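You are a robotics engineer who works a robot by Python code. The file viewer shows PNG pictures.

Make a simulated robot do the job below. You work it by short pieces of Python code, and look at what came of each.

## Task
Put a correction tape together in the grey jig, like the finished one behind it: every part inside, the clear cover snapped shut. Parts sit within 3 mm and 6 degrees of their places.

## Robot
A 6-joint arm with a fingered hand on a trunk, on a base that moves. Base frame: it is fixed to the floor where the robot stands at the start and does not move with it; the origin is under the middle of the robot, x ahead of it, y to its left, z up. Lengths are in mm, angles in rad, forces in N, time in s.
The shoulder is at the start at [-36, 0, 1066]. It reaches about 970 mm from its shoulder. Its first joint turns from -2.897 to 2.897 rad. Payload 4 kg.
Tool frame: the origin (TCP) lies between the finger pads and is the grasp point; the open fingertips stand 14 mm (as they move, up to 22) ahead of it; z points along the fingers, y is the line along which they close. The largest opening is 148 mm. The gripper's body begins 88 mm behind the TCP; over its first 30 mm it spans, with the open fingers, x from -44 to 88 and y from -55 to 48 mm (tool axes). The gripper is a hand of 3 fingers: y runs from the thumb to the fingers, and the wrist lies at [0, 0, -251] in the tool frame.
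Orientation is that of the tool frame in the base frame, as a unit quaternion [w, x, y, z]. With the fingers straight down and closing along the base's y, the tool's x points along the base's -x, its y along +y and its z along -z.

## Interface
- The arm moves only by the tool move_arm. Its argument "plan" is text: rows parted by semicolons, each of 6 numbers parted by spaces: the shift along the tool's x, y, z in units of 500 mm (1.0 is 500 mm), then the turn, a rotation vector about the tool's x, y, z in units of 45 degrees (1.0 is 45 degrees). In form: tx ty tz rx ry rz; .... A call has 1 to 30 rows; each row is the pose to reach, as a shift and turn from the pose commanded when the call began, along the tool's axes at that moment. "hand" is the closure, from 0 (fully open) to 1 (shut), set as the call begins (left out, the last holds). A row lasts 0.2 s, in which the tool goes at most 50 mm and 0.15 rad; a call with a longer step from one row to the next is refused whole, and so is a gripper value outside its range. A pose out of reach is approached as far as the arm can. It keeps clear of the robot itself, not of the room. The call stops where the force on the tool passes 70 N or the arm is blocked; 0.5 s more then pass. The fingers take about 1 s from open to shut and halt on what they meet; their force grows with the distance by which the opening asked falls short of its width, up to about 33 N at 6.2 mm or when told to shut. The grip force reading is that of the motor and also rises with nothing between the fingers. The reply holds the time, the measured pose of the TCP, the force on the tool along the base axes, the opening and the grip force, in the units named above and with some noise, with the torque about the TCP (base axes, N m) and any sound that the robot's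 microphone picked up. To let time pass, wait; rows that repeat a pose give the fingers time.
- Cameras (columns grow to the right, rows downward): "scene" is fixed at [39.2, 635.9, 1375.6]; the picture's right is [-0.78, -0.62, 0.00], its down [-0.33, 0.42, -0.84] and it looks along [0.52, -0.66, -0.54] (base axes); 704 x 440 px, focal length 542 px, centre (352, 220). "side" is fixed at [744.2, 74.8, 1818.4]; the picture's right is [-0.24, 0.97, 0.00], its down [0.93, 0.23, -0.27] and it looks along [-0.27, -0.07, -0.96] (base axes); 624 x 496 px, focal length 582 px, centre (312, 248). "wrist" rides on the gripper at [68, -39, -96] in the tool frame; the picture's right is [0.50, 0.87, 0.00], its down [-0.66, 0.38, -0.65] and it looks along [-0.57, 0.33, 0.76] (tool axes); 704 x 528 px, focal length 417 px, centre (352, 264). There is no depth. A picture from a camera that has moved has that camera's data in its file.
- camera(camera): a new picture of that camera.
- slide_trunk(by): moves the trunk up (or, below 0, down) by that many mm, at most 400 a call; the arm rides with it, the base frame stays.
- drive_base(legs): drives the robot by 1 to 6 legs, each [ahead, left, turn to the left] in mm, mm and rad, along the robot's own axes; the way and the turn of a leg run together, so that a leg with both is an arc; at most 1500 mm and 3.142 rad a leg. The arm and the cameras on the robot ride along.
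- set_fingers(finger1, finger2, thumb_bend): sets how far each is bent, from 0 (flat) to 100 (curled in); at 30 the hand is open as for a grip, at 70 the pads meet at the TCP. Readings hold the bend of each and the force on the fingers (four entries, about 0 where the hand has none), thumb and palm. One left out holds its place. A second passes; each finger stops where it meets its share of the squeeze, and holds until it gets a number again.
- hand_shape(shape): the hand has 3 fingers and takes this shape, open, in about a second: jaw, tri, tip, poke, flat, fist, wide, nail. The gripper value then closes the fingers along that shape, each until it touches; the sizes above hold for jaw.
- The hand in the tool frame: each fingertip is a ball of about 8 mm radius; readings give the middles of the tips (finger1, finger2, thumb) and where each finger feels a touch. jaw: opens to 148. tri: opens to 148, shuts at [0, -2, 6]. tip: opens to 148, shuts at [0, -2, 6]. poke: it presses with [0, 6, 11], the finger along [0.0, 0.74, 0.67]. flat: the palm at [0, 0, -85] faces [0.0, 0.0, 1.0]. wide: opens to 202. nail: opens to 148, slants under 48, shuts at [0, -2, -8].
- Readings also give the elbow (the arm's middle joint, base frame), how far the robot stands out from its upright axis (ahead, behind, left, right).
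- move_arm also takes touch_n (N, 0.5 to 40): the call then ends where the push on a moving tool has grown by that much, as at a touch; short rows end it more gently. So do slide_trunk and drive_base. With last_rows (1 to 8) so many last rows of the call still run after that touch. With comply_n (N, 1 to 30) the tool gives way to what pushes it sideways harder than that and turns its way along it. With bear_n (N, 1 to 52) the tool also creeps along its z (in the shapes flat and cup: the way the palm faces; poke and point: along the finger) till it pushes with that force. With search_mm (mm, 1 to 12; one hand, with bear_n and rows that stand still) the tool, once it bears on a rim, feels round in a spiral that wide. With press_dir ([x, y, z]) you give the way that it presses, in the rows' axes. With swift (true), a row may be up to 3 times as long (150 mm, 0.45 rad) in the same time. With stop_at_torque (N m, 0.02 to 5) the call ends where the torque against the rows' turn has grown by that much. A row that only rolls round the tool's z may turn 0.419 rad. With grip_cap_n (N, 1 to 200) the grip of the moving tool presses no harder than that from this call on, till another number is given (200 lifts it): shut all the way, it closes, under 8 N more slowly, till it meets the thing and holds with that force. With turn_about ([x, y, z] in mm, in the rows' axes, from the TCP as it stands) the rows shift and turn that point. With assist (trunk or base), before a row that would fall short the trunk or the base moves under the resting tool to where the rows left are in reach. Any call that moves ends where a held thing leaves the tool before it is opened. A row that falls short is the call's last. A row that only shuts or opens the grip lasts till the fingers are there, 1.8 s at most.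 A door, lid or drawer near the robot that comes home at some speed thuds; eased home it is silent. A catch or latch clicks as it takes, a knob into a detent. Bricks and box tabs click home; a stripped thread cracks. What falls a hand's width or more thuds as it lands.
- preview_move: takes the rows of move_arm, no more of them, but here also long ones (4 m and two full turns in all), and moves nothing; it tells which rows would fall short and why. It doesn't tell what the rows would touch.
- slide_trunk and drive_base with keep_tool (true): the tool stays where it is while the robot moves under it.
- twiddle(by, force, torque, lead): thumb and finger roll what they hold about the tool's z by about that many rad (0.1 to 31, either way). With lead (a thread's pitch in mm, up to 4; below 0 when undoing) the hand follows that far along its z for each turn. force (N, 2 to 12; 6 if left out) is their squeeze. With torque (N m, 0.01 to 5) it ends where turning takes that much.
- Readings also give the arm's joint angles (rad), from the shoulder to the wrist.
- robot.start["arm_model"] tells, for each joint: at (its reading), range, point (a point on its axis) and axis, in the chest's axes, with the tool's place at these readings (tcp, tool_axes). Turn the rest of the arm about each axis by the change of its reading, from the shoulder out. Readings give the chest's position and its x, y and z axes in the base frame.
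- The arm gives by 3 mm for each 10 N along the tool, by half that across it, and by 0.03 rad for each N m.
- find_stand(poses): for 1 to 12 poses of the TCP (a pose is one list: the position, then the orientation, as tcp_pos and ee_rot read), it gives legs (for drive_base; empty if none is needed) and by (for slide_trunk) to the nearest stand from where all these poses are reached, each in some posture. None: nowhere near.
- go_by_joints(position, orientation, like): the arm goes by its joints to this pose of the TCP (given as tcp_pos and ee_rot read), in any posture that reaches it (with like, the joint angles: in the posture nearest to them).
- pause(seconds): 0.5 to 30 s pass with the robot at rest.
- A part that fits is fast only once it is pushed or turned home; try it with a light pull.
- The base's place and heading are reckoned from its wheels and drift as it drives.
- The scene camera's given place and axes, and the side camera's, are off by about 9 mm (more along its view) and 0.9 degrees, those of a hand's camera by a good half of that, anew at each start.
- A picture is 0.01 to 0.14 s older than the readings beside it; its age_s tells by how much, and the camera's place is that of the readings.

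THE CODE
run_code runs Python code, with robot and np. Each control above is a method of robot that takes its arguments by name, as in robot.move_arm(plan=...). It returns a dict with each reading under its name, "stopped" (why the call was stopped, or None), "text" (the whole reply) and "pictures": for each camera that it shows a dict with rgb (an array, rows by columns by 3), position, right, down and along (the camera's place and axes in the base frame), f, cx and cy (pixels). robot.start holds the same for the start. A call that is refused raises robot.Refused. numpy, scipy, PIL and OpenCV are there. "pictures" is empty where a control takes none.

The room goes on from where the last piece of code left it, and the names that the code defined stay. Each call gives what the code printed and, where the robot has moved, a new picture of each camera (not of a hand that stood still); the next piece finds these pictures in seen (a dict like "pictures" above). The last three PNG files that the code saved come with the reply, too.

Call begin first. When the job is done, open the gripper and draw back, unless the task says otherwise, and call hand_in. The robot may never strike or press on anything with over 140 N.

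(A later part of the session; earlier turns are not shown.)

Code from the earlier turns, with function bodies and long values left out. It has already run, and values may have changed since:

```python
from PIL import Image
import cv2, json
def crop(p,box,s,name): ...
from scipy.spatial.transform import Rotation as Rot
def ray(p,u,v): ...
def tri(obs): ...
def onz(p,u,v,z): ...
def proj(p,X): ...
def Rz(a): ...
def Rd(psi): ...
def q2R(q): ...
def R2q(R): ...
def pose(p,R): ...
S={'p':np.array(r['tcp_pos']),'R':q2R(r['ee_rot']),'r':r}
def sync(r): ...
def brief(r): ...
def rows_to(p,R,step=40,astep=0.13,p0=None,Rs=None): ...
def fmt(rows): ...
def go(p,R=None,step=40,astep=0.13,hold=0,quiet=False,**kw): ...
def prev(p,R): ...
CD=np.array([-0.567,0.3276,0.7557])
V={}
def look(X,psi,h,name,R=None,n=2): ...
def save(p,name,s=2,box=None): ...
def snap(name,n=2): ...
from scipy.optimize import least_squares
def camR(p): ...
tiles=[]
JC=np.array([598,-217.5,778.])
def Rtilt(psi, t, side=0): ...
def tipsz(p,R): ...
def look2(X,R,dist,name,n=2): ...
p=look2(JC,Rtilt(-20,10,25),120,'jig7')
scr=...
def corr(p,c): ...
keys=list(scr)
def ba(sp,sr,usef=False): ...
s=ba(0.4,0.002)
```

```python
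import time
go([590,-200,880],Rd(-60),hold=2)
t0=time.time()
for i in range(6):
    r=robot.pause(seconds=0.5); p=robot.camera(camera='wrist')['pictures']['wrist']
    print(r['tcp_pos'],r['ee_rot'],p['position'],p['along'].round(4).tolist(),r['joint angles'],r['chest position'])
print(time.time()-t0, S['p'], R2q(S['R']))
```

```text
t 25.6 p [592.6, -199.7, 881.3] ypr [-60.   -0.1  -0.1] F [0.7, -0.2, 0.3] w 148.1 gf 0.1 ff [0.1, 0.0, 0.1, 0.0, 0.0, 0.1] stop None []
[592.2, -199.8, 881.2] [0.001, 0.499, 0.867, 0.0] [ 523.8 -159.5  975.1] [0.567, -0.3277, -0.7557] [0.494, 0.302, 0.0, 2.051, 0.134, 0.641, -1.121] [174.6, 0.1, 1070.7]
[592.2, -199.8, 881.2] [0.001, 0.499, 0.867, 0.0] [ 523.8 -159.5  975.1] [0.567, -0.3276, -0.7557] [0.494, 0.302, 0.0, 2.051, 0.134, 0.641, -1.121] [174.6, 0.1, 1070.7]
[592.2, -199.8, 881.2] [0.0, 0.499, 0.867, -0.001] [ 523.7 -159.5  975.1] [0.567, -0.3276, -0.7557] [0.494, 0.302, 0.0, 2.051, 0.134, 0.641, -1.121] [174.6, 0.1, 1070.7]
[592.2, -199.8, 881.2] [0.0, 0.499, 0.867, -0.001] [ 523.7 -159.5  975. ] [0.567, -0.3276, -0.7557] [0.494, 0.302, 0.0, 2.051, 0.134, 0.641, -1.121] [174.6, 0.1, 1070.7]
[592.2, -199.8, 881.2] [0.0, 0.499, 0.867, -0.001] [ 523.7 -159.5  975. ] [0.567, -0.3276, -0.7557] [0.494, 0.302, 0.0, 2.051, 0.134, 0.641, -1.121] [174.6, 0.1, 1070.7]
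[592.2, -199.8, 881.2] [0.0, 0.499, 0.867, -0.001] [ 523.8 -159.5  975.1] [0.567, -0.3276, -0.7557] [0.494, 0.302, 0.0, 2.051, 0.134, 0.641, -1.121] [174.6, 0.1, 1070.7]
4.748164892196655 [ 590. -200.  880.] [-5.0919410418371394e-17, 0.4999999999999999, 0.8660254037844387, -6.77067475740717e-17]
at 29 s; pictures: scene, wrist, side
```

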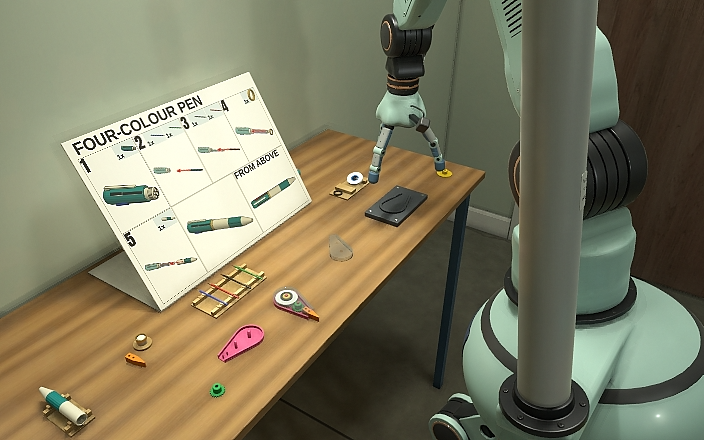

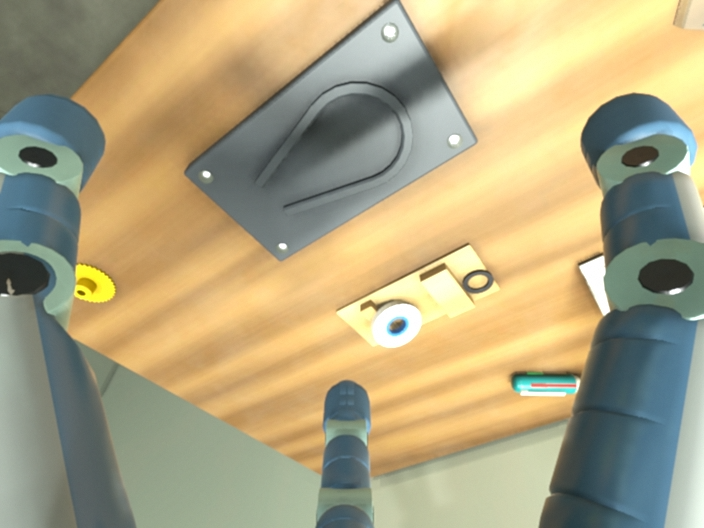

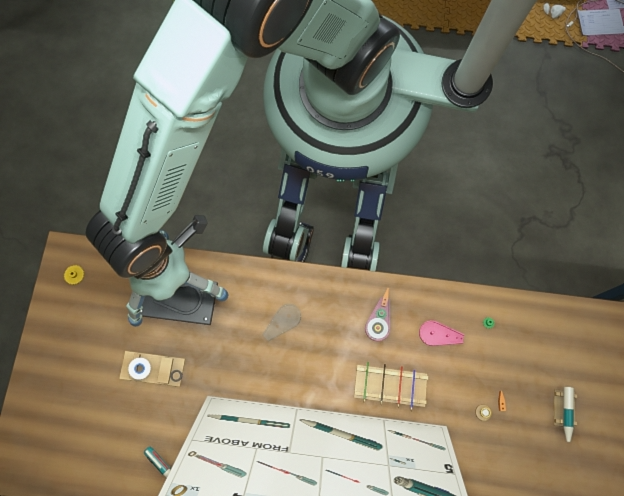

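```python
def hand(c,n=6,**kw):
    r=robot.move_arm(plan=fmt([np.zeros(6)]*n),hand=c,**kw); S['r']=r; return r
def finfo(r): print(r['shape'],'w',r['gripper_width'],'gf',r['gripper_force'],'bend',r['bend'],'tips',r['fingertips'],r['finger forces'])
FV=[]
def montage(ims,name,cols=3,s=1):
    ims=[cv2.resize(i,None,fx=s,fy=s,interpolation=cv2.INTER_CUBIC) for i in ims]
    while len(ims)%cols: ims.append(np.zeros_like(ims[0]))
    Image.fromarray(np.vstack([np.hstack(ims[i:i+cols]) for i in range(0,len(ims),cols)])).save(name)
for sh,nm in (('jaw','a.png'),('tip','b.png'),('nail','c.png')):
    r=robot.hand_shape(shape=sh); ims=[]
    for c in (0.3,0.55,0.7,0.8,0.9,1.0):
        r=hand(c,grip_cap_n=8); print(c,end=' '); finfo(r); p=snap('%s%.2f'%(sh,c),1); FV.append(p); ims.append(p['rgb'])
    montage(ims,nm,3,0.75)
```

```text
0.3 jaw w 103.5 gf 0.1 bend [42.0, 42.0, 42.0] tips [[50.3, 29.9, 5.8], [-51.1, 29.7, 6.1], [0.1, -60.0, 6.0]] [0.1, 0.0, 0.0, 0.0, 0.0, 0.0]
0.55 jaw w 66.4 gf 0.1 bend [52.0, 52.0, 52.0] tips [[35.9, 21.4, 5.9], [-35.3, 20.0, 5.8], [-0.2, -40.5, 6.4]] [0.0, 0.1, 0.1, 0.0, 0.0, 0.0]
0.7 jaw w 45.8 gf 0.0 bend [58.0, 58.0, 57.0] tips [[26.3, 14.2, 5.1], [-26.7, 15.1, 4.9], [-0.3, -29.4, 6.3]] [0.0, 0.1, 0.0, 0.0, 0.0, 0.0]
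0.8 jaw w 30.3 gf 0.0 bend [62.0, 62.0, 62.0] tips [[19.6, 10.9, 6.9], [-18.5, 11.0, 5.4], [-0.3, -23.2, 5.7]] [0.0, 0.0, 0.0, 0.0, 0.0, 0.0]
0.9 jaw w 13.8 gf 0.0 bend [66.0, 66.0, 66.0] tips [[12.1, 6.6, 6.5], [-13.4, 7.2, 5.9], [0.2, -15.9, 5.7]] [0.1, 0.1, 0.0, 0.1, 0.0, 0.0]
1.0 jaw w 0.0 gf 8.1 bend [70.0, 70.0, 70.0] tips [[5.9, 4.5, 6.1], [-5.5, 4.0, 6.9], [0.2, -6.2, 5.9]] [0.0, 0.0, 0.0, 0.1, 0.0, 0.0]
0.3 tip w 102.5 gf 0.1 bend [42.0, 42.0, 43.0] tips [[52.0, 30.1, 6.4], [-50.5, 29.6, 5.7], [0.3, -60.0, 6.5]] [0.1, 0.1, 0.0, 0.1, 0.0, 0.0]
0.55 tip w 65.5 gf 0.1 bend [52.0, 52.0, 52.0] tips [[35.0, 19.6, 5.6], [-35.7, 20.6, 5.5], [-0.2, -41.5, 5.8]] [0.0, 0.0, 0.0, 0.0, 0.0, 0.0]
0.7 tip w 41.8 gf 0.1 bend [58.0, 58.0, 59.0] tips [[27.1, 15.0, 6.3], [-25.9, 14.9, 5.5], [0.1, -29.4, 5.8]] [0.0, 0.0, 0.0, 0.0, 0.1, 0.0]
0.8 tip w 27.9 gf 0.1 bend [62.0, 62.0, 62.0] tips [[19.6, 10.4, 6.2], [-19.8, 11.5, 5.9], [-0.2, -24.1, 6.2]] [0.0, 0.0, 0.0, 0.0, 0.0, 0.0]
0.9 tip w 14.5 gf 0.1 bend [66.0, 66.0, 66.0] tips [[13.2, 8.0, 5.4], [-13.3, 7.4, 5.4], [-0.5, -14.5, 5.2]] [0.0, 0.1, 0.0, 0.0, 0.0, 0.0]
1.0 tip w 0.0 gf 7.4 bend [70.0, 70.0, 70.0] tips [[5.9, 3.4, 7.3], [-6.1, 4.6, 5.4], [0.5, -5.4, 6.4]] [0.0, 0.1, 0.0, 0.0, 0.0, 0.0]
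0.3 nail w 103.1 gf 0.1 bend [42.0, 42.0, 43.0] tips [[51.8, 30.0, 6.5], [-52.9, 30.4, 5.3], [-0.2, -60.2, 6.4]] [0.0, 0.0, 0.0, 0.0, 0.0, 0.0]
0.55 nail w 66.6 gf 0.0 bend [53.0, 53.0, 47.0] tips [[35.2, 20.5, 2.6], [-34.9, 21.1, 2.9], [0.4, -41.4, 2.1]] [0.0, 0.1, 0.0, 0.0, 0.0, 0.1]
0.7 nail w 46.6 gf 0.1 bend [62.0, 62.0, 50.0] tips [[25.4, 15.1, -7.7], [-26.2, 14.9, -8.2], [0.1, -30.3, -8.0]] [0.1, 0.0, 0.0, 0.1, 0.0, 0.1]
0.8 nail w 28.6 gf 0.1 bend [67.0, 67.0, 56.0] tips [[19.9, 10.3, -8.2], [-20.0, 12.7, -7.3], [0.0, -23.2, -8.2]] [0.1, 0.1, 0.0, 0.0, 0.0, 0.1]
0.9 nail w 14.2 gf 0.0 bend [72.0, 72.0, 59.0] tips [[13.6, 7.0, -8.0], [-13.8, 7.0, -8.6], [0.0, -15.0, -8.2]] [0.0, 0.0, 0.0, 0.1, 0.1, 0.1]
1.0 nail w 0.0 gf 8.2 bend [75.0, 75.0, 64.0] tips [[5.9, 3.4, -8.0], [-5.9, 2.7, -7.5], [-0.6, -6.7, -7.5]] [0.0, 0.0, 0.0, 0.0, 0.0, 0.1]
at 68 s; pictures: scene, wrist, side, a.png, b.png, c.png
```

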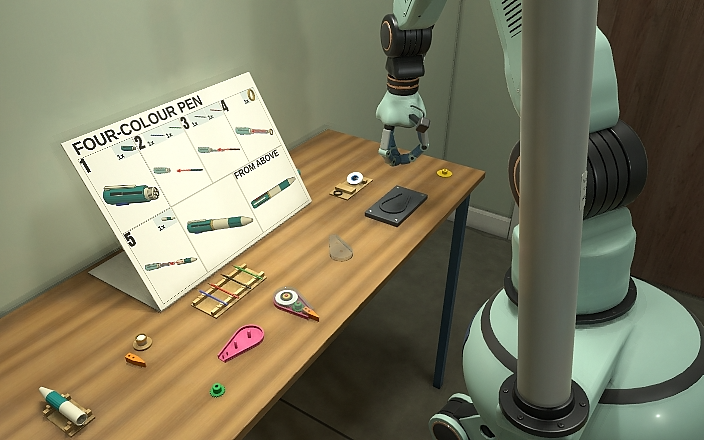

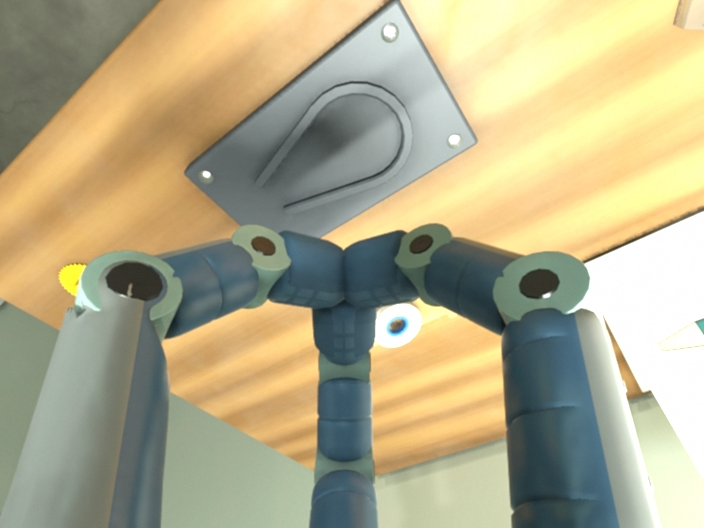

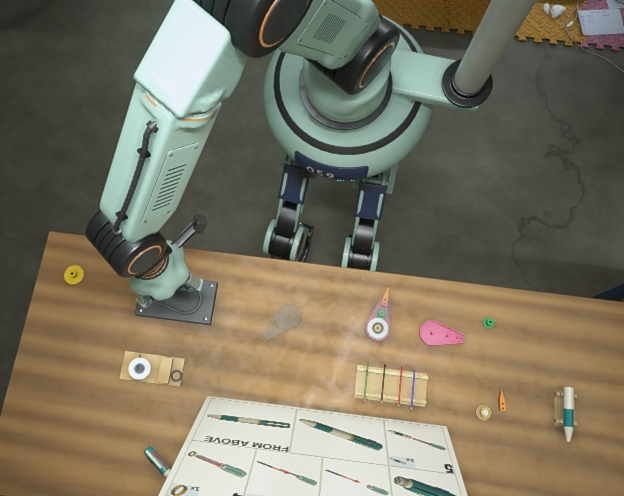

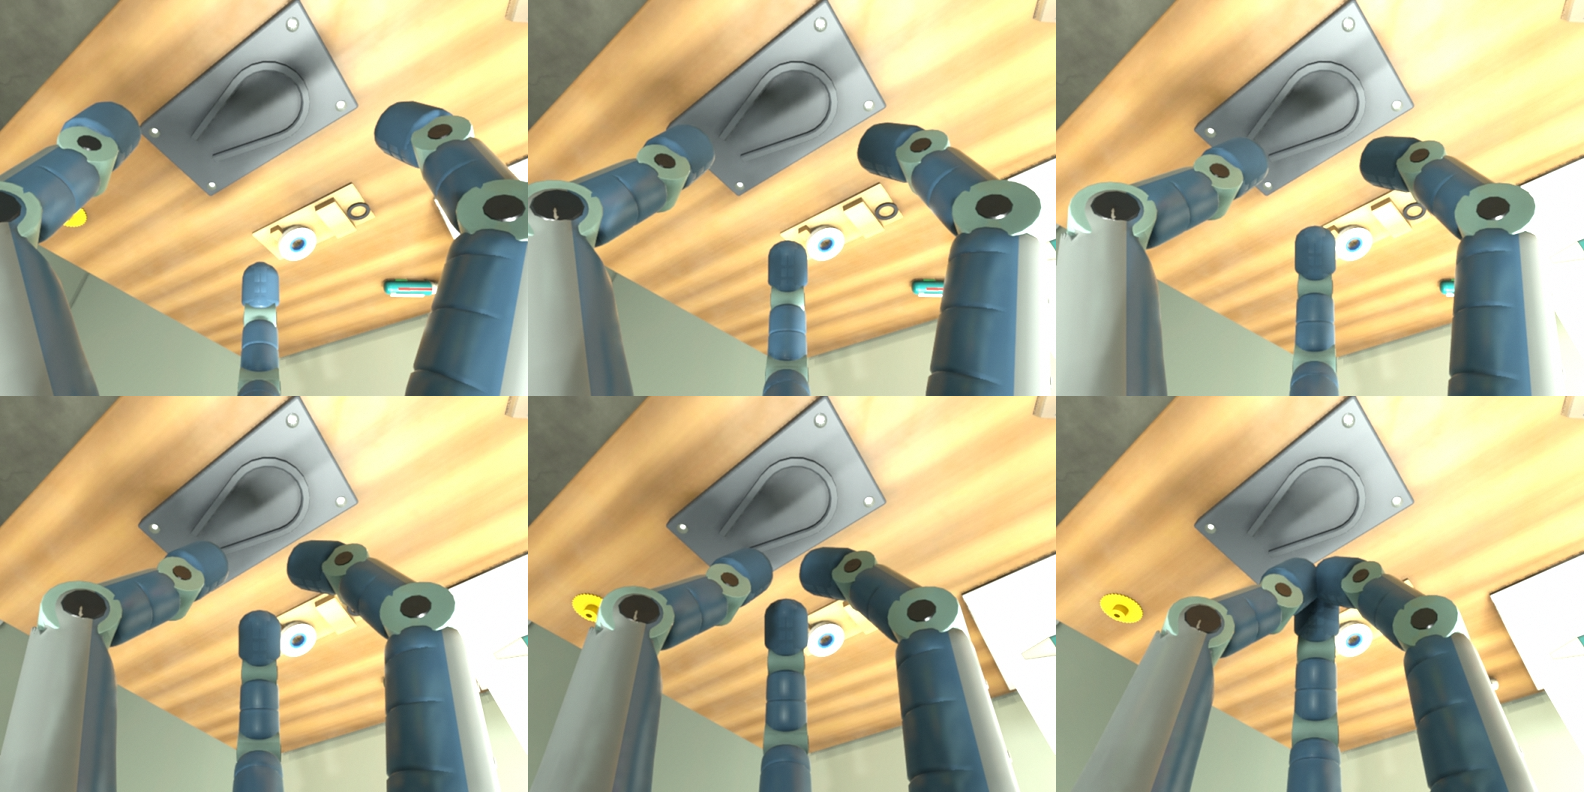

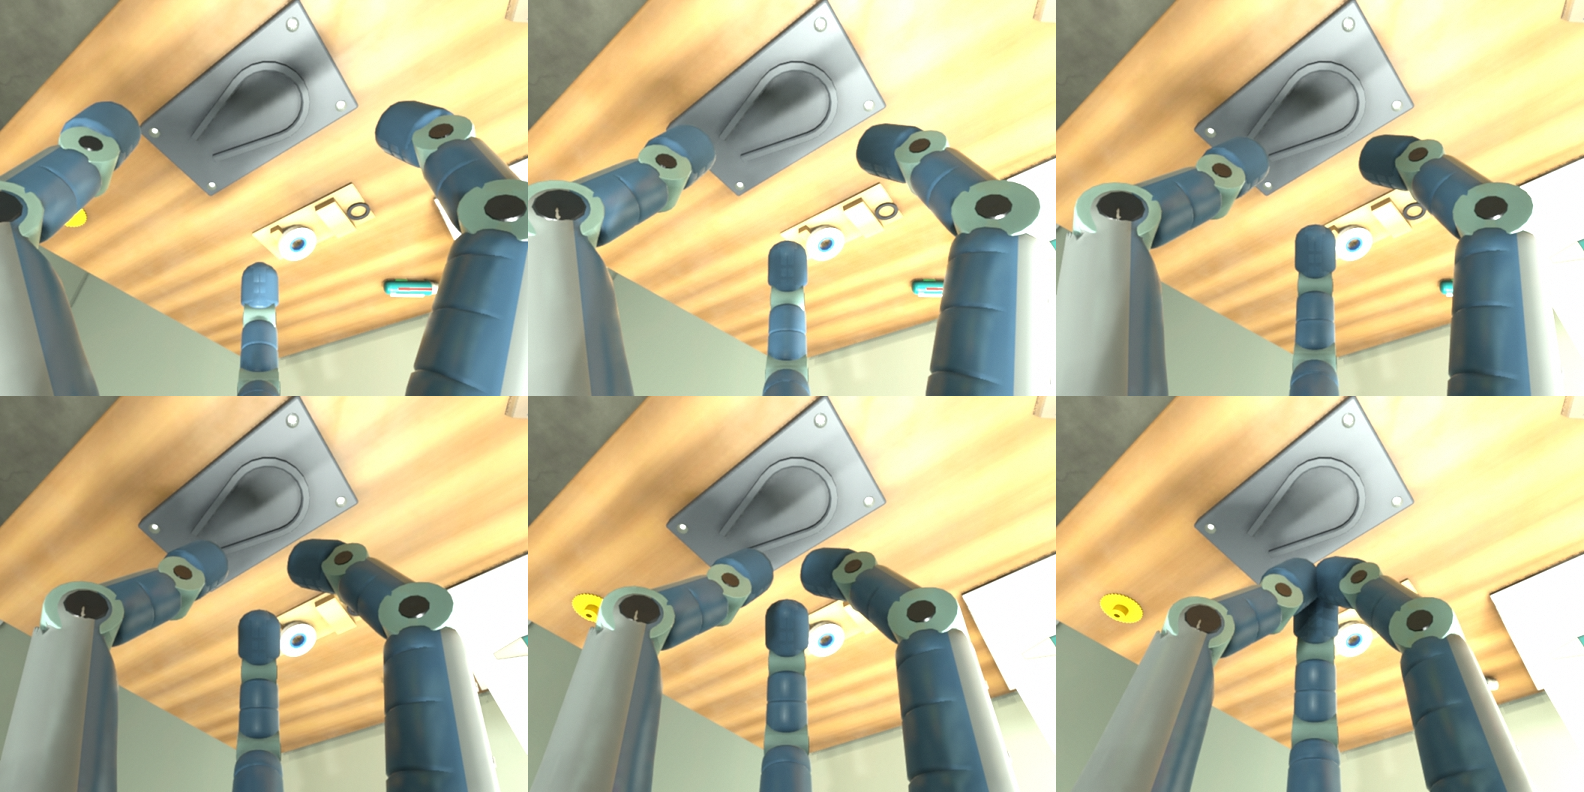

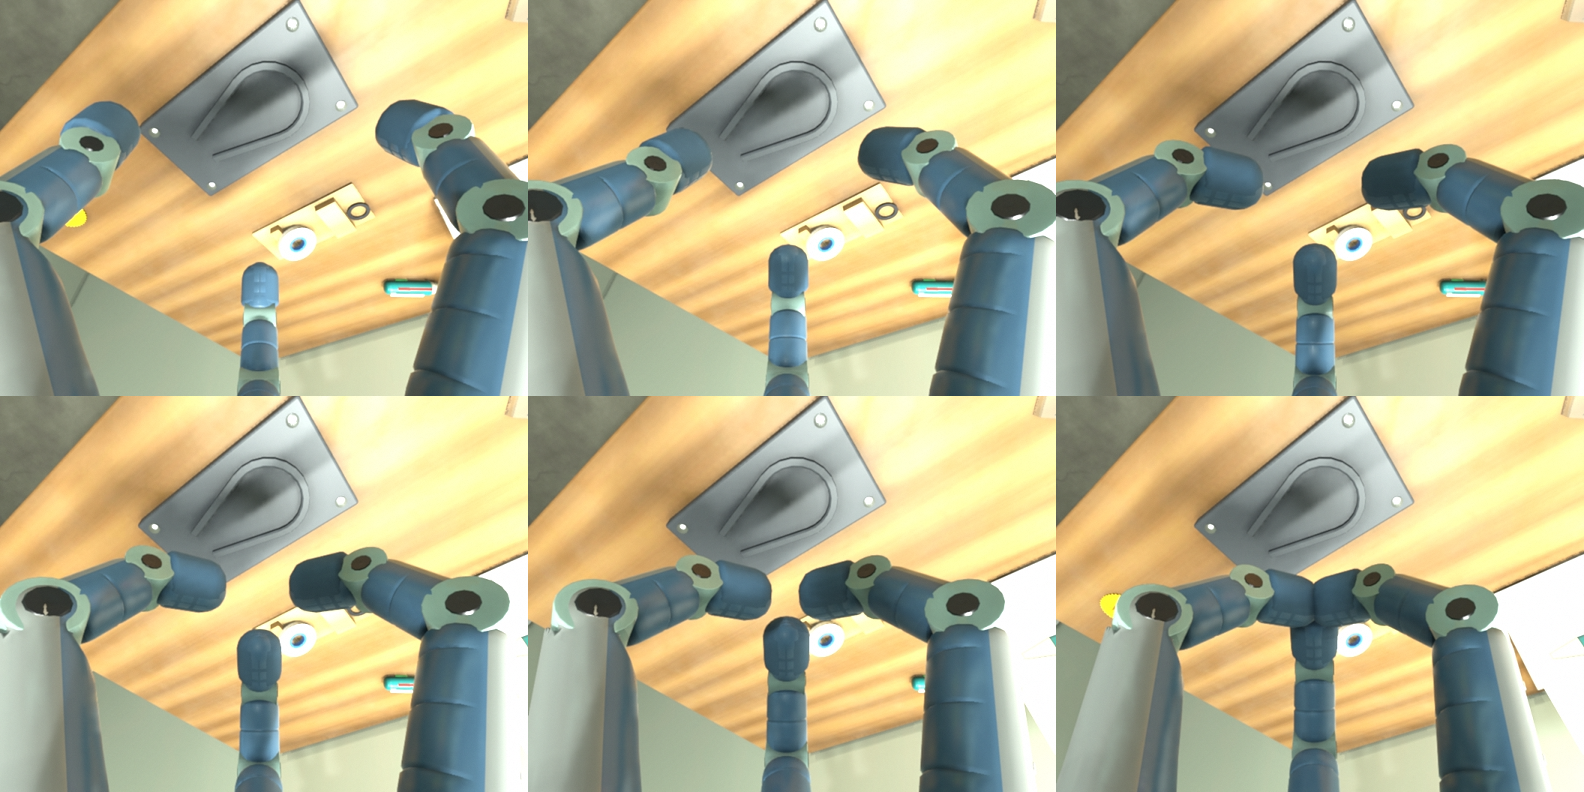

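```python
# nominal camera in the tool frame
CR=np.array([[0.5,0.8660,0],[-0.6547,0.378,-0.6547],[-0.567,0.3273,0.7559]]).T
U,_,Vt=np.linalg.svd(CR); CR=U@Vt
CP=np.array([68,-39.2,-95.3])
def toolcam(c):
    return corr({'position':CP,'right':CR[:,0],'down':CR[:,1],'along':CR[:,2],'f':416.6,'cx':352.,'cy':264.},c)
def ballout(q,X,rad,n=60):
    d=np.array(X)-q['position']; L=np.linalg.norm(d); d/=L
    a=np.cross(d,[0,0,1.]);a/=np.linalg.norm(a);b=np.cross(d,a); t=np.linspace(0,2*np.pi,n)
    rr=rad*np.sqrt(1-(rad/L)**2)
    return proj(q,np.array(X)-d*rad*rad/L+rr*(np.outer(np.cos(t),a)+np.outer(np.sin(t),b)))
def draw(rgb,curves,box=None,s=2,cols=None):
    box=box or (0,0,rgb.shape[1],rgb.shape[0])
    im=cv2.resize(np.ascontiguousarray(rgb[box[1]:box[3],box[0]:box[2]]),None,fx=s,fy=s,interpolation=cv2.INTER_CUBIC)
    for i,cv in enumerate(curves):
        pts=((np.atleast_2d(cv)-box[:2])*s-0.5)
        col=cols[i] if cols else (255,0,0)
        if len(pts)==1: cv2.drawMarker(im,tuple(int(round(x)) for x in pts[0]),col,cv2.MARKER_CROSS,9,1)
        else: cv2.polylines(im,[np.round(pts*16).astype(np.int32)],False,col,1,cv2.LINE_AA,4)
    return im
C=s.x[:6].copy(); q=toolcam(C); print(q['position'])
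ims=[]
for k in ('tip0.55','tip0.80','tip0.90','nail0.80'):
    p=V[k]; ims.append(draw(p['rgb'],[ballout(q,t,8) for t in p['last']['fingertips']],(140,140,540,420),2))
montage(ims,'a.png',2)
r=robot.hand_shape(shape='tip')
```

```text
[ 77.23 -41.36 -98.29]
at 69 s; pictures: scene, wrist, side, a.png
```

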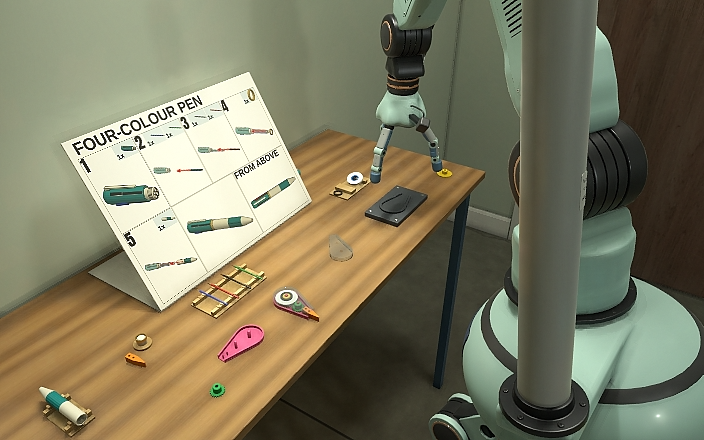

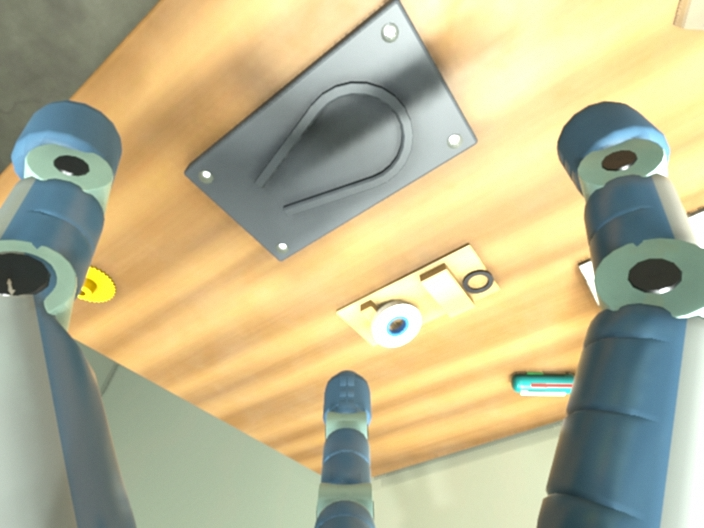

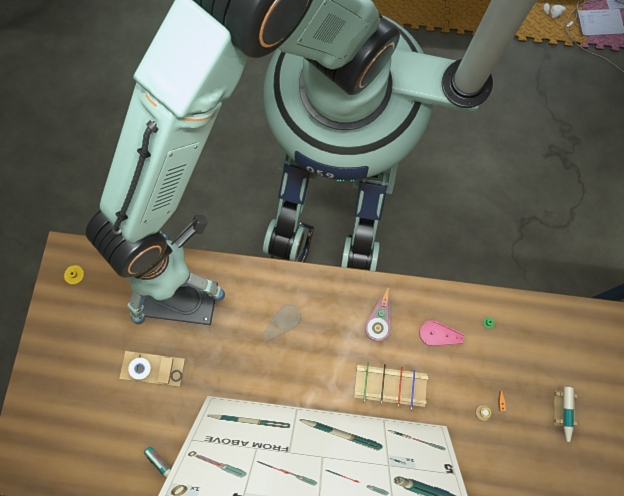

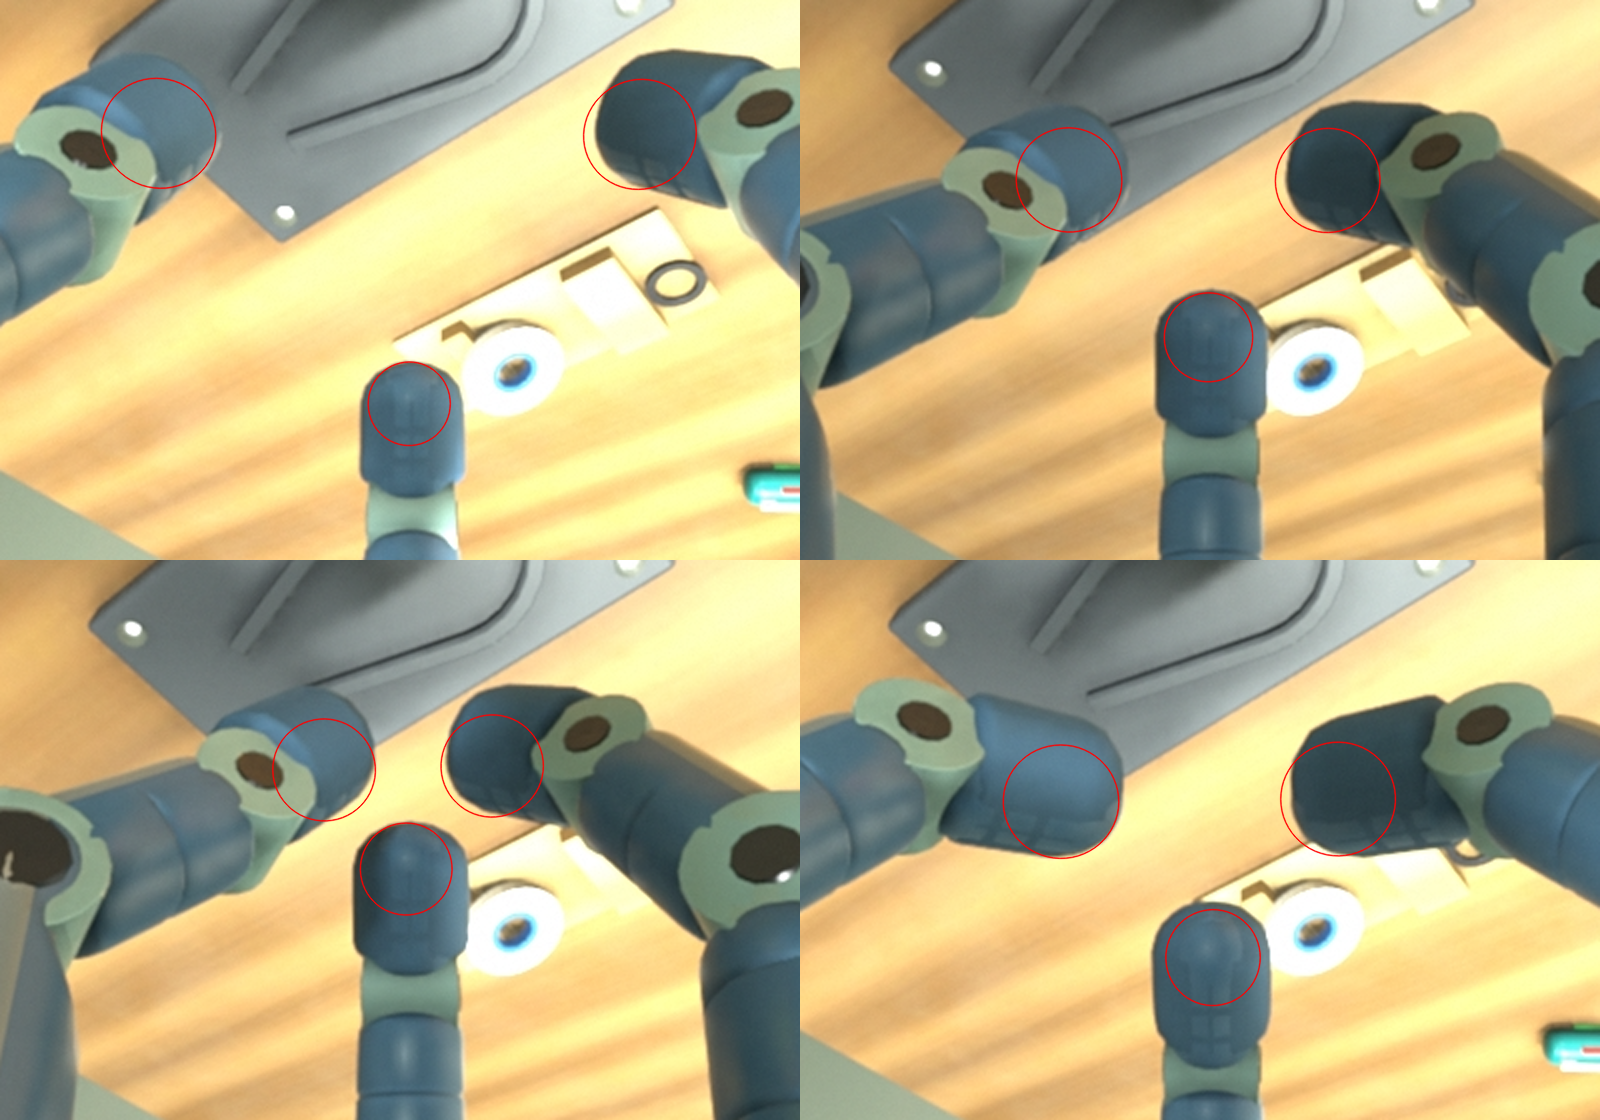

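```python
r=hand(0.0)
def G(name): return corr(V[name],C)
def look2(X,R,dist,name,n=3,zmin=795):
    q=toolcam(C); 
    p=np.array(X,float)-R@(q['position']+q['along']*(dist+124))
    z=tipsz(p,R); assert min(z)>zmin,z
    go(p,R,hold=2); S['r']=robot.pause(seconds=0.5); return snap(name,n)
sync(robot.pause(seconds=0.5))
go([560,0,900],Rd(-60))
SA=[562,150,775]
p=look2(SA,Rtilt(-120,30),75,'s0'); save(p,'a.png',4,(200,130,500,400))
p=look2(SA,Rtilt(-120,0),50,'s1'); save(p,'b.png',4,(170,130,530,400))
p=look2(SA,Rtilt(-120,-20),80,'s2'); save(p,'c.png',4,(170,150,530,380))
```

```text
t 72.5 p [558.3, 0.6, 894.5] ypr [-59.8  -0.3  -0.1] F [-0.6, -0.4, 0.2] w 147.0 gf 0.0 ff [0.0, 0.0, 0.0, 0.0, 0.0, 0.1] stop None []
Traceback (most recent call last):
  File "code14", line 12, in <module>
    p=look2(SA,Rtilt(-120,30),75,'s0'); save(p,'a.png',4,(200,130,500,400))
  File "code14", line 7, in look2
    z=tipsz(p,R); assert min(z)>zmin,z
                         ^^^^^^^^^^^
AssertionError: [np.float64(849.3), np.float64(788.0), np.float64(849.2)]
at 72 s; pictures: scene, wrist, side
```

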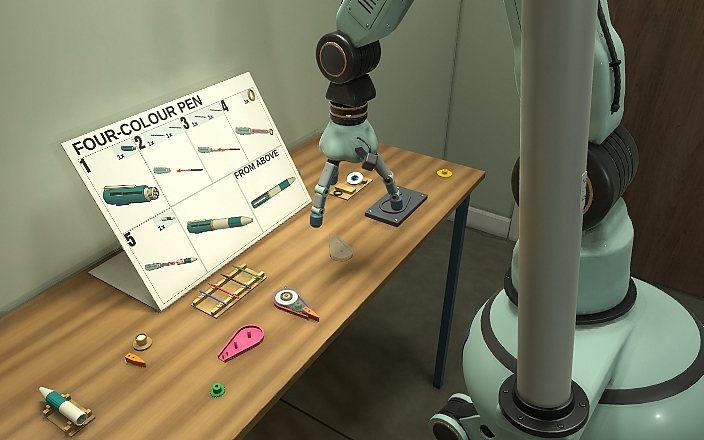

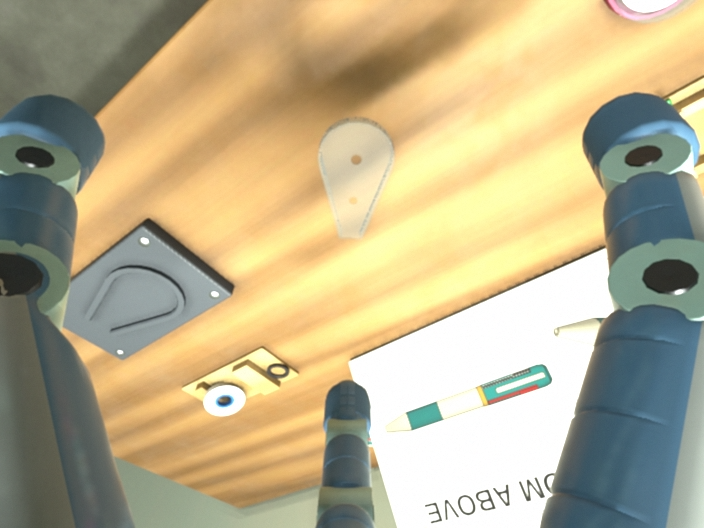

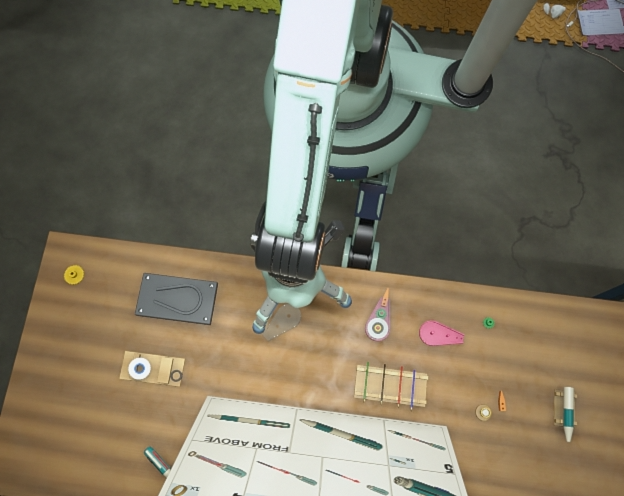

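```python
print(S['r']['text']); r=robot.pause(seconds=1); print(r['text']); print(S['p'])
```

```text
time_s: 72.5
tcp_pos: [558.3, 0.6, 894.5]
ee_rot: [0.002, 0.499, 0.867, -0.002]
ft_force: [-0.6, -0.4, 0.2]
torque: [0.02, 0.03, -0.01]
gripper_width: 147.0
gripper_force: 0.0
shape: tip
bend: [30.0, 30.0, 31.0]
finger forces: [0.0, 0.0, 0.0, 0.0, 0.0, 0.1]
fingertips: [[71.0, 41.0, 5.7], [-70.9, 40.9, 5.5], [0.4, -81.5, 5.8]]
joint angles: [-0.007, 0.096, 0.0, 2.306, -0.014, 0.565, -0.506]
elbow: [342.6, -2.0, 1418.0]
joints allow a turn about the tool's z of: [3.491, -2.443]
trunk travel left (down, up): [-218.0, 99.0]
robot x, y, heading: [238.1, -1.3, -0.002]
stands out: [401.0, 304.0, 353.0, 260.0]
chest position: [174.6, 0.0, 1070.7]
chest axes: [[0.9851, 0.0002, -0.1717], [-0.0002, 1.0, 0.0001], [0.1717, 0.0, 0.9851]]
time_s: 73.5
tcp_pos: [558.5, 0.1, 894.5]
ee_rot: [0.001, 0.5, 0.866, -0.001]
ft_force: [-0.4, -0.2, -0.1]
mean force: [-0.11, -0.05, -0.08]
torque: [0.0, 0.02, 0.03]
gripper_width: 147.0
gripper_force: 0.1
shape: tip
bend: [30.0, 30.0, 31.0]
finger forces: [0.1, 0.0, 0.0, 0.0, 0.0, 0.1]
fingertips: [[71.0, 41.0, 5.7], [-70.9, 40.9, 5.5], [0.4, -81.5, 5.8]]
joint angles: [-0.002, 0.096, 0.0, 2.306, -0.005, 0.567, -0.518]
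elbow: [342.6, -2.0, 1418.0]
trunk travel left (down, up): [-218.0, 99.0]
robot x, y, heading: [238.1, -1.3, -0.002]
stands out: [401.0, 304.0, 354.0, 260.0]
chest position: [174.6, 0.1, 1070.7]
chest axes: [[0.9851, 0.0002, -0.1717], [-0.0002, 1.0, 0.0], [0.1717, 0.0, 0.9851]]
[560.   0. 900.]
at 73 s; pictures: scene, wrist, side
```

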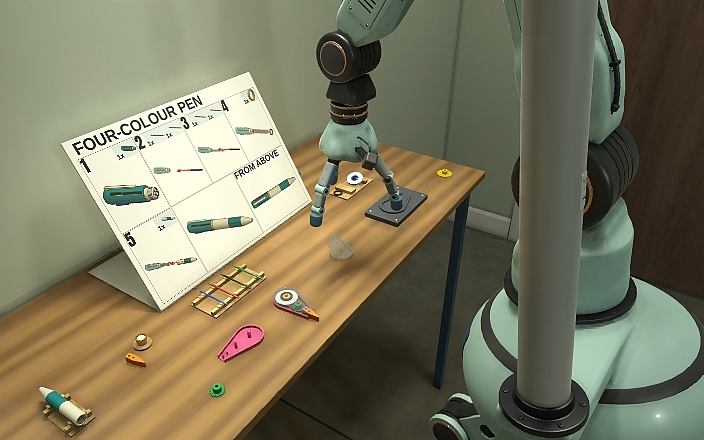

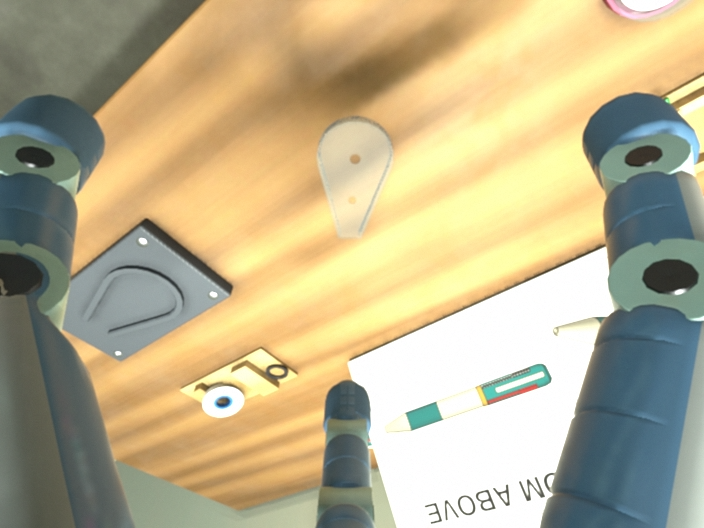

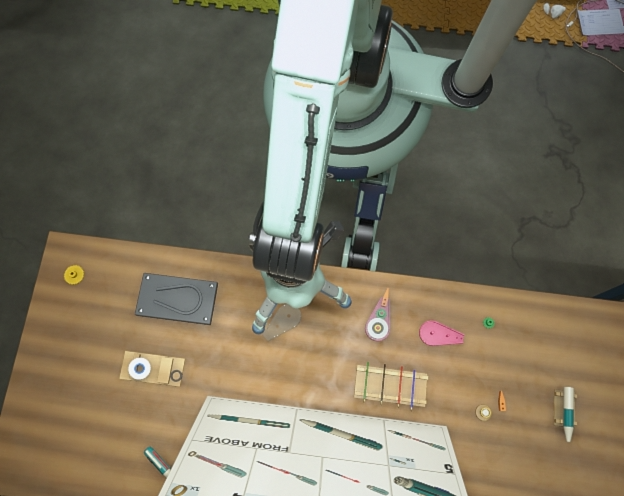

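```python
sync(r)
for tgt in ([560,0,900],[560,0,930],[590,-200,900],[560,0,900],[560,150,900]):
    r=go(tgt,Rd(-60),hold=2,quiet=True); a=np.array(r['tcp_pos'])-tgt; r=robot.pause(seconds=0.5); print(tgt,a,np.array(r['tcp_pos'])-tgt,r['chest position'],r['joint angles'])
```

```text
[560, 0, 900] [-1.2  2.3  2.6] [-1.3  2.4  2.6] [175.8, -0.0, 1071.0] [0.002, 0.084, 0.0, 2.293, 0.009, 0.595, -0.532]
[560, 0, 930] [0.5 1.1 2.5] [0.1 1.1 2.4] [175.8, -0.0, 1071.0] [0.002, 0.016, 0.0, 2.267, 0.007, 0.691, -0.531]
[590, -200, 900] [0.5 1.1 4.1] [0.7 1.1 4. ] [175.8, -0.0, 1071.0] [0.501, 0.257, 0.0, 2.035, 0.129, 0.71, -1.119]
[560, 0, 900] [-0.9  0.1  4.6] [-0.9  0.1  4.6] [175.8, -0.0, 1071.0] [0.002, 0.08, 0.0, 2.29, 0.009, 0.604, -0.534]
[560, 150, 900] [ 0.3 -0.1  5.9] [ 0.3 -0.3  6. ] [175.8, -0.0, 1071.0] [-0.414, 0.148, 0.0, 2.194, -0.105, 0.646, -0.033]
at 82 s; pictures: scene, wrist, side
```

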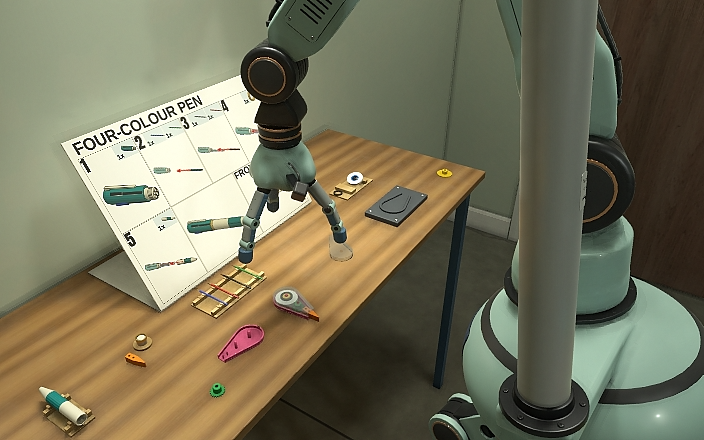

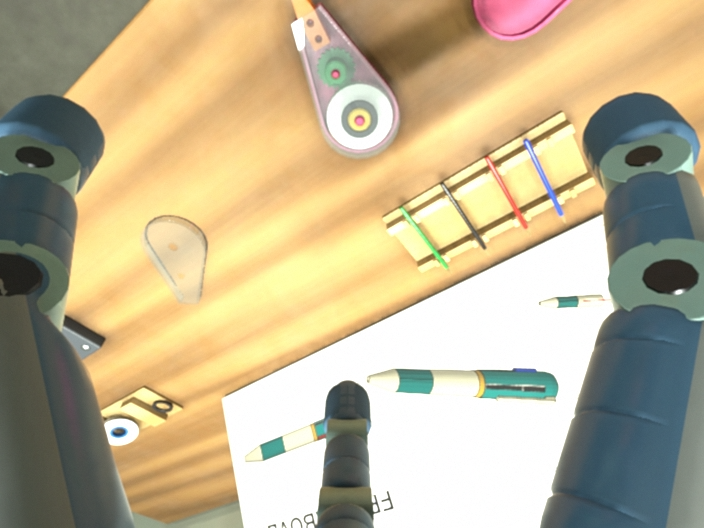

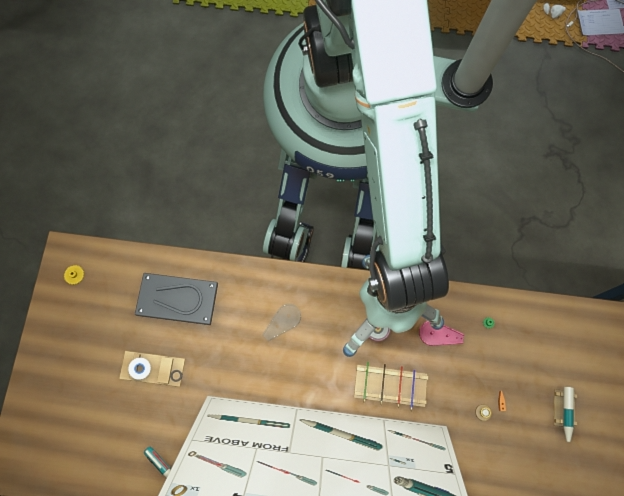

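```python
r=robot.pause(seconds=0.5); sync(r)
def rel(d,n=1,hold=1,**kw):
    dd=S['R'].T@np.array(d,float)/500
    rows=[np.r_[dd*(i+1)/n,0,0,0] for i in range(n)]; rows+= [rows[-1]]*hold
    return robot.move_arm(plan=fmt(rows),**kw)
for d in ([0,0,0],[0,0,0],[0.5,0,0],[0.5,0,0],[0,1,0],[0,-1,0],[0,0,-1],[0,0,-1],[0,0,-3],[0,0,-3],[0,0,-10],[0,0,10],[3,0,0],[-3,0,0],[0,0,0]):
    p0=S['p'].copy(); r=rel(d); r=robot.pause(seconds=0.5); sync(r); p=robot.camera(camera='wrist')['pictures']['wrist']
    print(d,S['p']-p0-d,r['tcp_pos'],p['position']-S['p'],r['chest position'],r['joint angles'])
```

```text
[0, 0, 0] [0. 0. 0.] [560.3, 149.7, 905.9] [-66.6  38.4  95. ] [175.8, -0.0, 1071.0] [-0.414, 0.148, 0.0, 2.194, -0.105, 0.646, -0.033]
[0, 0, 0] [0. 0. 0.] [560.3, 149.7, 905.9] [-66.6  38.4  95. ] [175.8, -0.0, 1071.0] [-0.414, 0.148, 0.0, 2.194, -0.105, 0.646, -0.033]
[0.5, 0, 0] [-1.   0.3 -0.6] [559.8, 150.0, 905.3] [-65.5  38.4  95.2] [175.8, -0.0, 1071.0] [-0.414, 0.152, 0.0, 2.19, -0.105, 0.648, -0.031]
[0.5, 0, 0] [ 1.5 -1.1  0.7] [561.8, 148.9, 906.0] [-67.8  39.2  94.5] [175.8, -0.0, 1071.0] [-0.414, 0.154, 0.0, 2.19, -0.105, 0.644, -0.031]
[0, 1, 0] [-0.3  0.3 -1.1] [561.5, 150.2, 904.9] [-67.9  39.3  96.5] [175.8, -0.0, 1071.0] [-0.417, 0.155, 0.0, 2.189, -0.106, 0.644, -0.028]
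[0, -1, 0] [-0.5  0.   0.8] [561.0, 149.2, 905.7] [-66.8  39.3  95.8] [175.8, -0.0, 1071.0] [-0.414, 0.154, 0.0, 2.19, -0.105, 0.644, -0.031]
[0, 0, -1] [-0.7  0.3 -0.6] [560.3, 149.5, 904.1] [-66.7  39.5  95.1] [175.8, -0.0, 1071.0] [-0.414, 0.155, 0.0, 2.192, -0.106, 0.641, -0.031]
[0, 0, -1] [1.5 0.4 0.4] [561.8, 149.9, 903.5] [-67.4  38.8  96.7] [175.8, -0.0, 1071.0] [-0.414, 0.157, 0.0, 2.192, -0.106, 0.637, -0.031]
[0, 0, -3] [-0.6  0.1  0.6] [561.2, 150.0, 901.1] [-66.4  38.9  94.4] [175.8, -0.0, 1071.0] [-0.415, 0.164, 0.0, 2.196, -0.108, 0.628, -0.026]
[0, 0, -3] [ 0.  -0.2 -1.5] [561.2, 149.8, 896.6] [-67.5  39.7  95.8] [175.8, -0.0, 1071.0] [-0.415, 0.169, 0.0, 2.197, -0.11, 0.62, -0.026]
[0, 0, -10] [ 0.5 -1.3  0.9] [561.7, 148.5, 887.5] [-67.3  39.5  95.2] [175.8, -0.0, 1071.0] [-0.41, 0.192, 0.0, 2.204, -0.113, 0.592, -0.026]
[0, 0, 10] [-0.9  1.4  0.1] [560.8, 149.9, 897.6] [-66.9  39.9  94.9] [175.8, -0.0, 1071.0] [-0.414, 0.169, 0.0, 2.197, -0.108, 0.621, -0.026]
[3, 0, 0] [0.6 0.  0. ] [564.4, 149.9, 897.6] [-67.   37.8  95. ] [175.8, -0.0, 1071.0] [-0.41, 0.175, 0.0, 2.189, -0.108, 0.625, -0.031]
[-3, 0, 0] [-0.5  0.2 -0.9] [560.9, 150.1, 896.7] [-65.9  38.7  96.5] [175.8, -0.0, 1071.0] [-0.415, 0.171, 0.0, 2.196, -0.108, 0.621, -0.026]
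[0, 0, 0] [0. 0. 0.] [560.9, 150.1, 896.7] [-65.9  38.7  96.5] [175.8, -0.0, 1071.0] [-0.415, 0.171, 0.0, 2.196, -0.108, 0.621, -0.026]
at 98 s; pictures: scene, wrist, side
```

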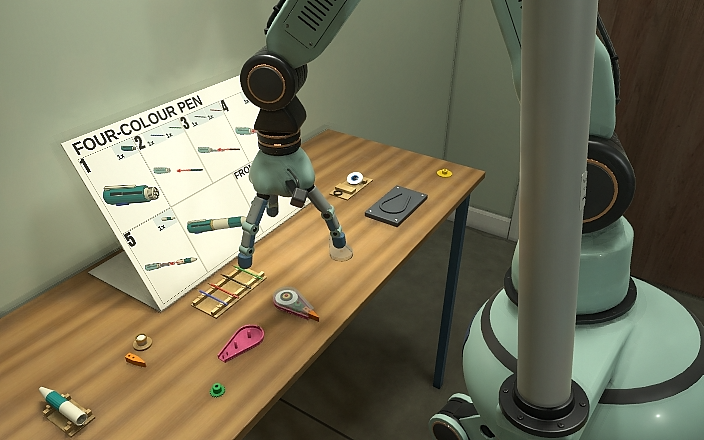

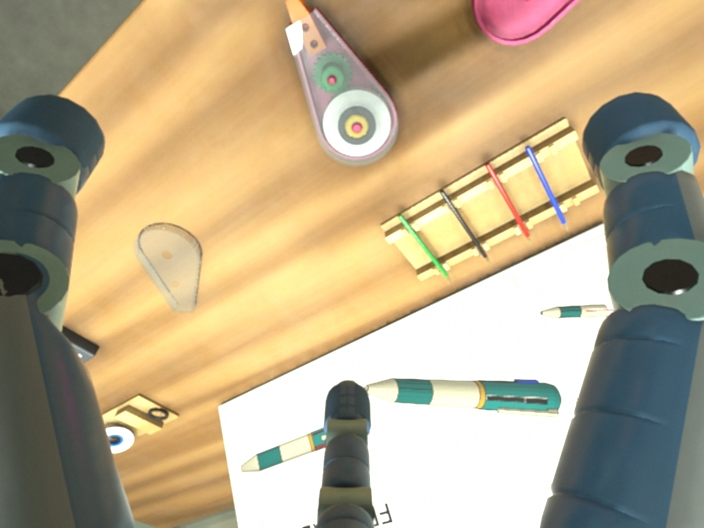

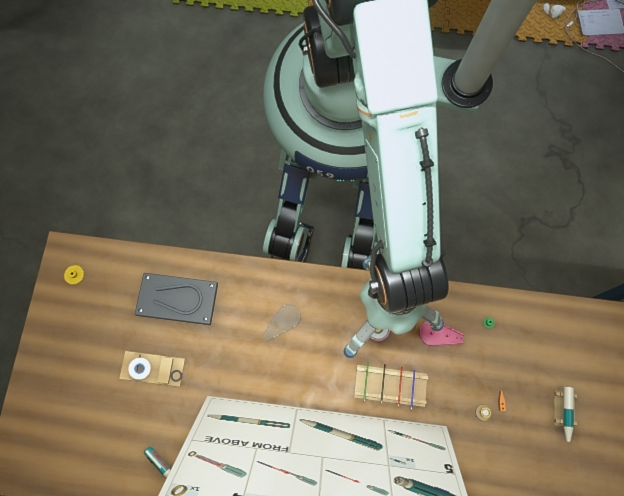

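```python
CP=np.array([67.6,-39.0,-95.5])
def measured(r=None,pic=None):
    r=r or S['r']; R1=q2R(r['ee_rot']); p1=np.array(r['tcp_pos'],float)
    if pic is None: pic=r['pictures'].get('wrist')
    if pic is None: return p1,R1
    R2=camR(pic)@CR.T; R=Rot.from_matrix(np.array([R1,R2])).mean().as_matrix()
    return (p1+pic['position']-R@CP)/2,R
def blend(w=0.7):
    p,R=measured(); S['p']=S['p']+w*(p-S['p']); S['R']=Rot.from_rotvec(w*Rot.from_matrix(R@S['R'].T).as_rotvec()).as_matrix()@S['R']
def goto(p,R=None,**kw):
    R=S['R'] if R is None else R
    r=go(p,R,hold=2,quiet=True,**kw)
    if r['stopped']: brief(r); return r
    blend(0.9)
    if np.linalg.norm(S['p']-p)>0.8 or np.linalg.norm(Rot.from_matrix(R@S['R'].T).as_rotvec())>0.005:
        r=go(p,R,hold=2,quiet=True); blend(0.4)
    brief(r); return r
def look2(X,R,dist,name,n=3,zmin=795):
    q=toolcam(C); 
    p=np.array(X,float)-R@(q['position']+q['along']*(dist+124))
    z=tipsz(p,R); assert min(z)>zmin,z
    goto(p,R); return snap(name,n)
print(S['r']['pictures'].keys())
SA=[565,153,775]
p=look2(SA,Rtilt(-120,30),85,'s0'); save(p,'a.png',4,(200,130,500,400))
p=look2(SA,Rtilt(-120,0),60,'s1'); save(p,'b.png',4,(170,130,530,400))
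p=look2(SA,Rtilt(-120,-20),110,'s2'); save(p,'c.png',4,(170,150,530,380))
```

```text
dict_keys([])
t 100.7 p [562.0, 164.7, 852.0] ypr [-123.9   25.8  -16.1] F [0.0, -0.2, -0.1] w 147.0 gf 0.1 ff [0.0, 0.0, 0.1, 0.0, 0.0, 0.0] stop None []
t 103.0 p [563.2, 184.3, 816.7] ypr [-120.2   -0.     0.3] F [0.1, 0.4, -1.1] w 147.0 gf 0.0 ff [0.1, 0.1, 0.1, 0.1, 0.1, 0.0] stop None []
t 104.8 p [561.5, 240.5, 826.3] ypr [-121.8  -16.9   10.7] F [0.8, 0.6, -1.1] w 147.0 gf 0.1 ff [0.1, 0.0, 0.1, 0.0, 0.0, 0.1] stop None []
at 105 s; pictures: scene, wrist, side, a.png, b.png, c.png
```

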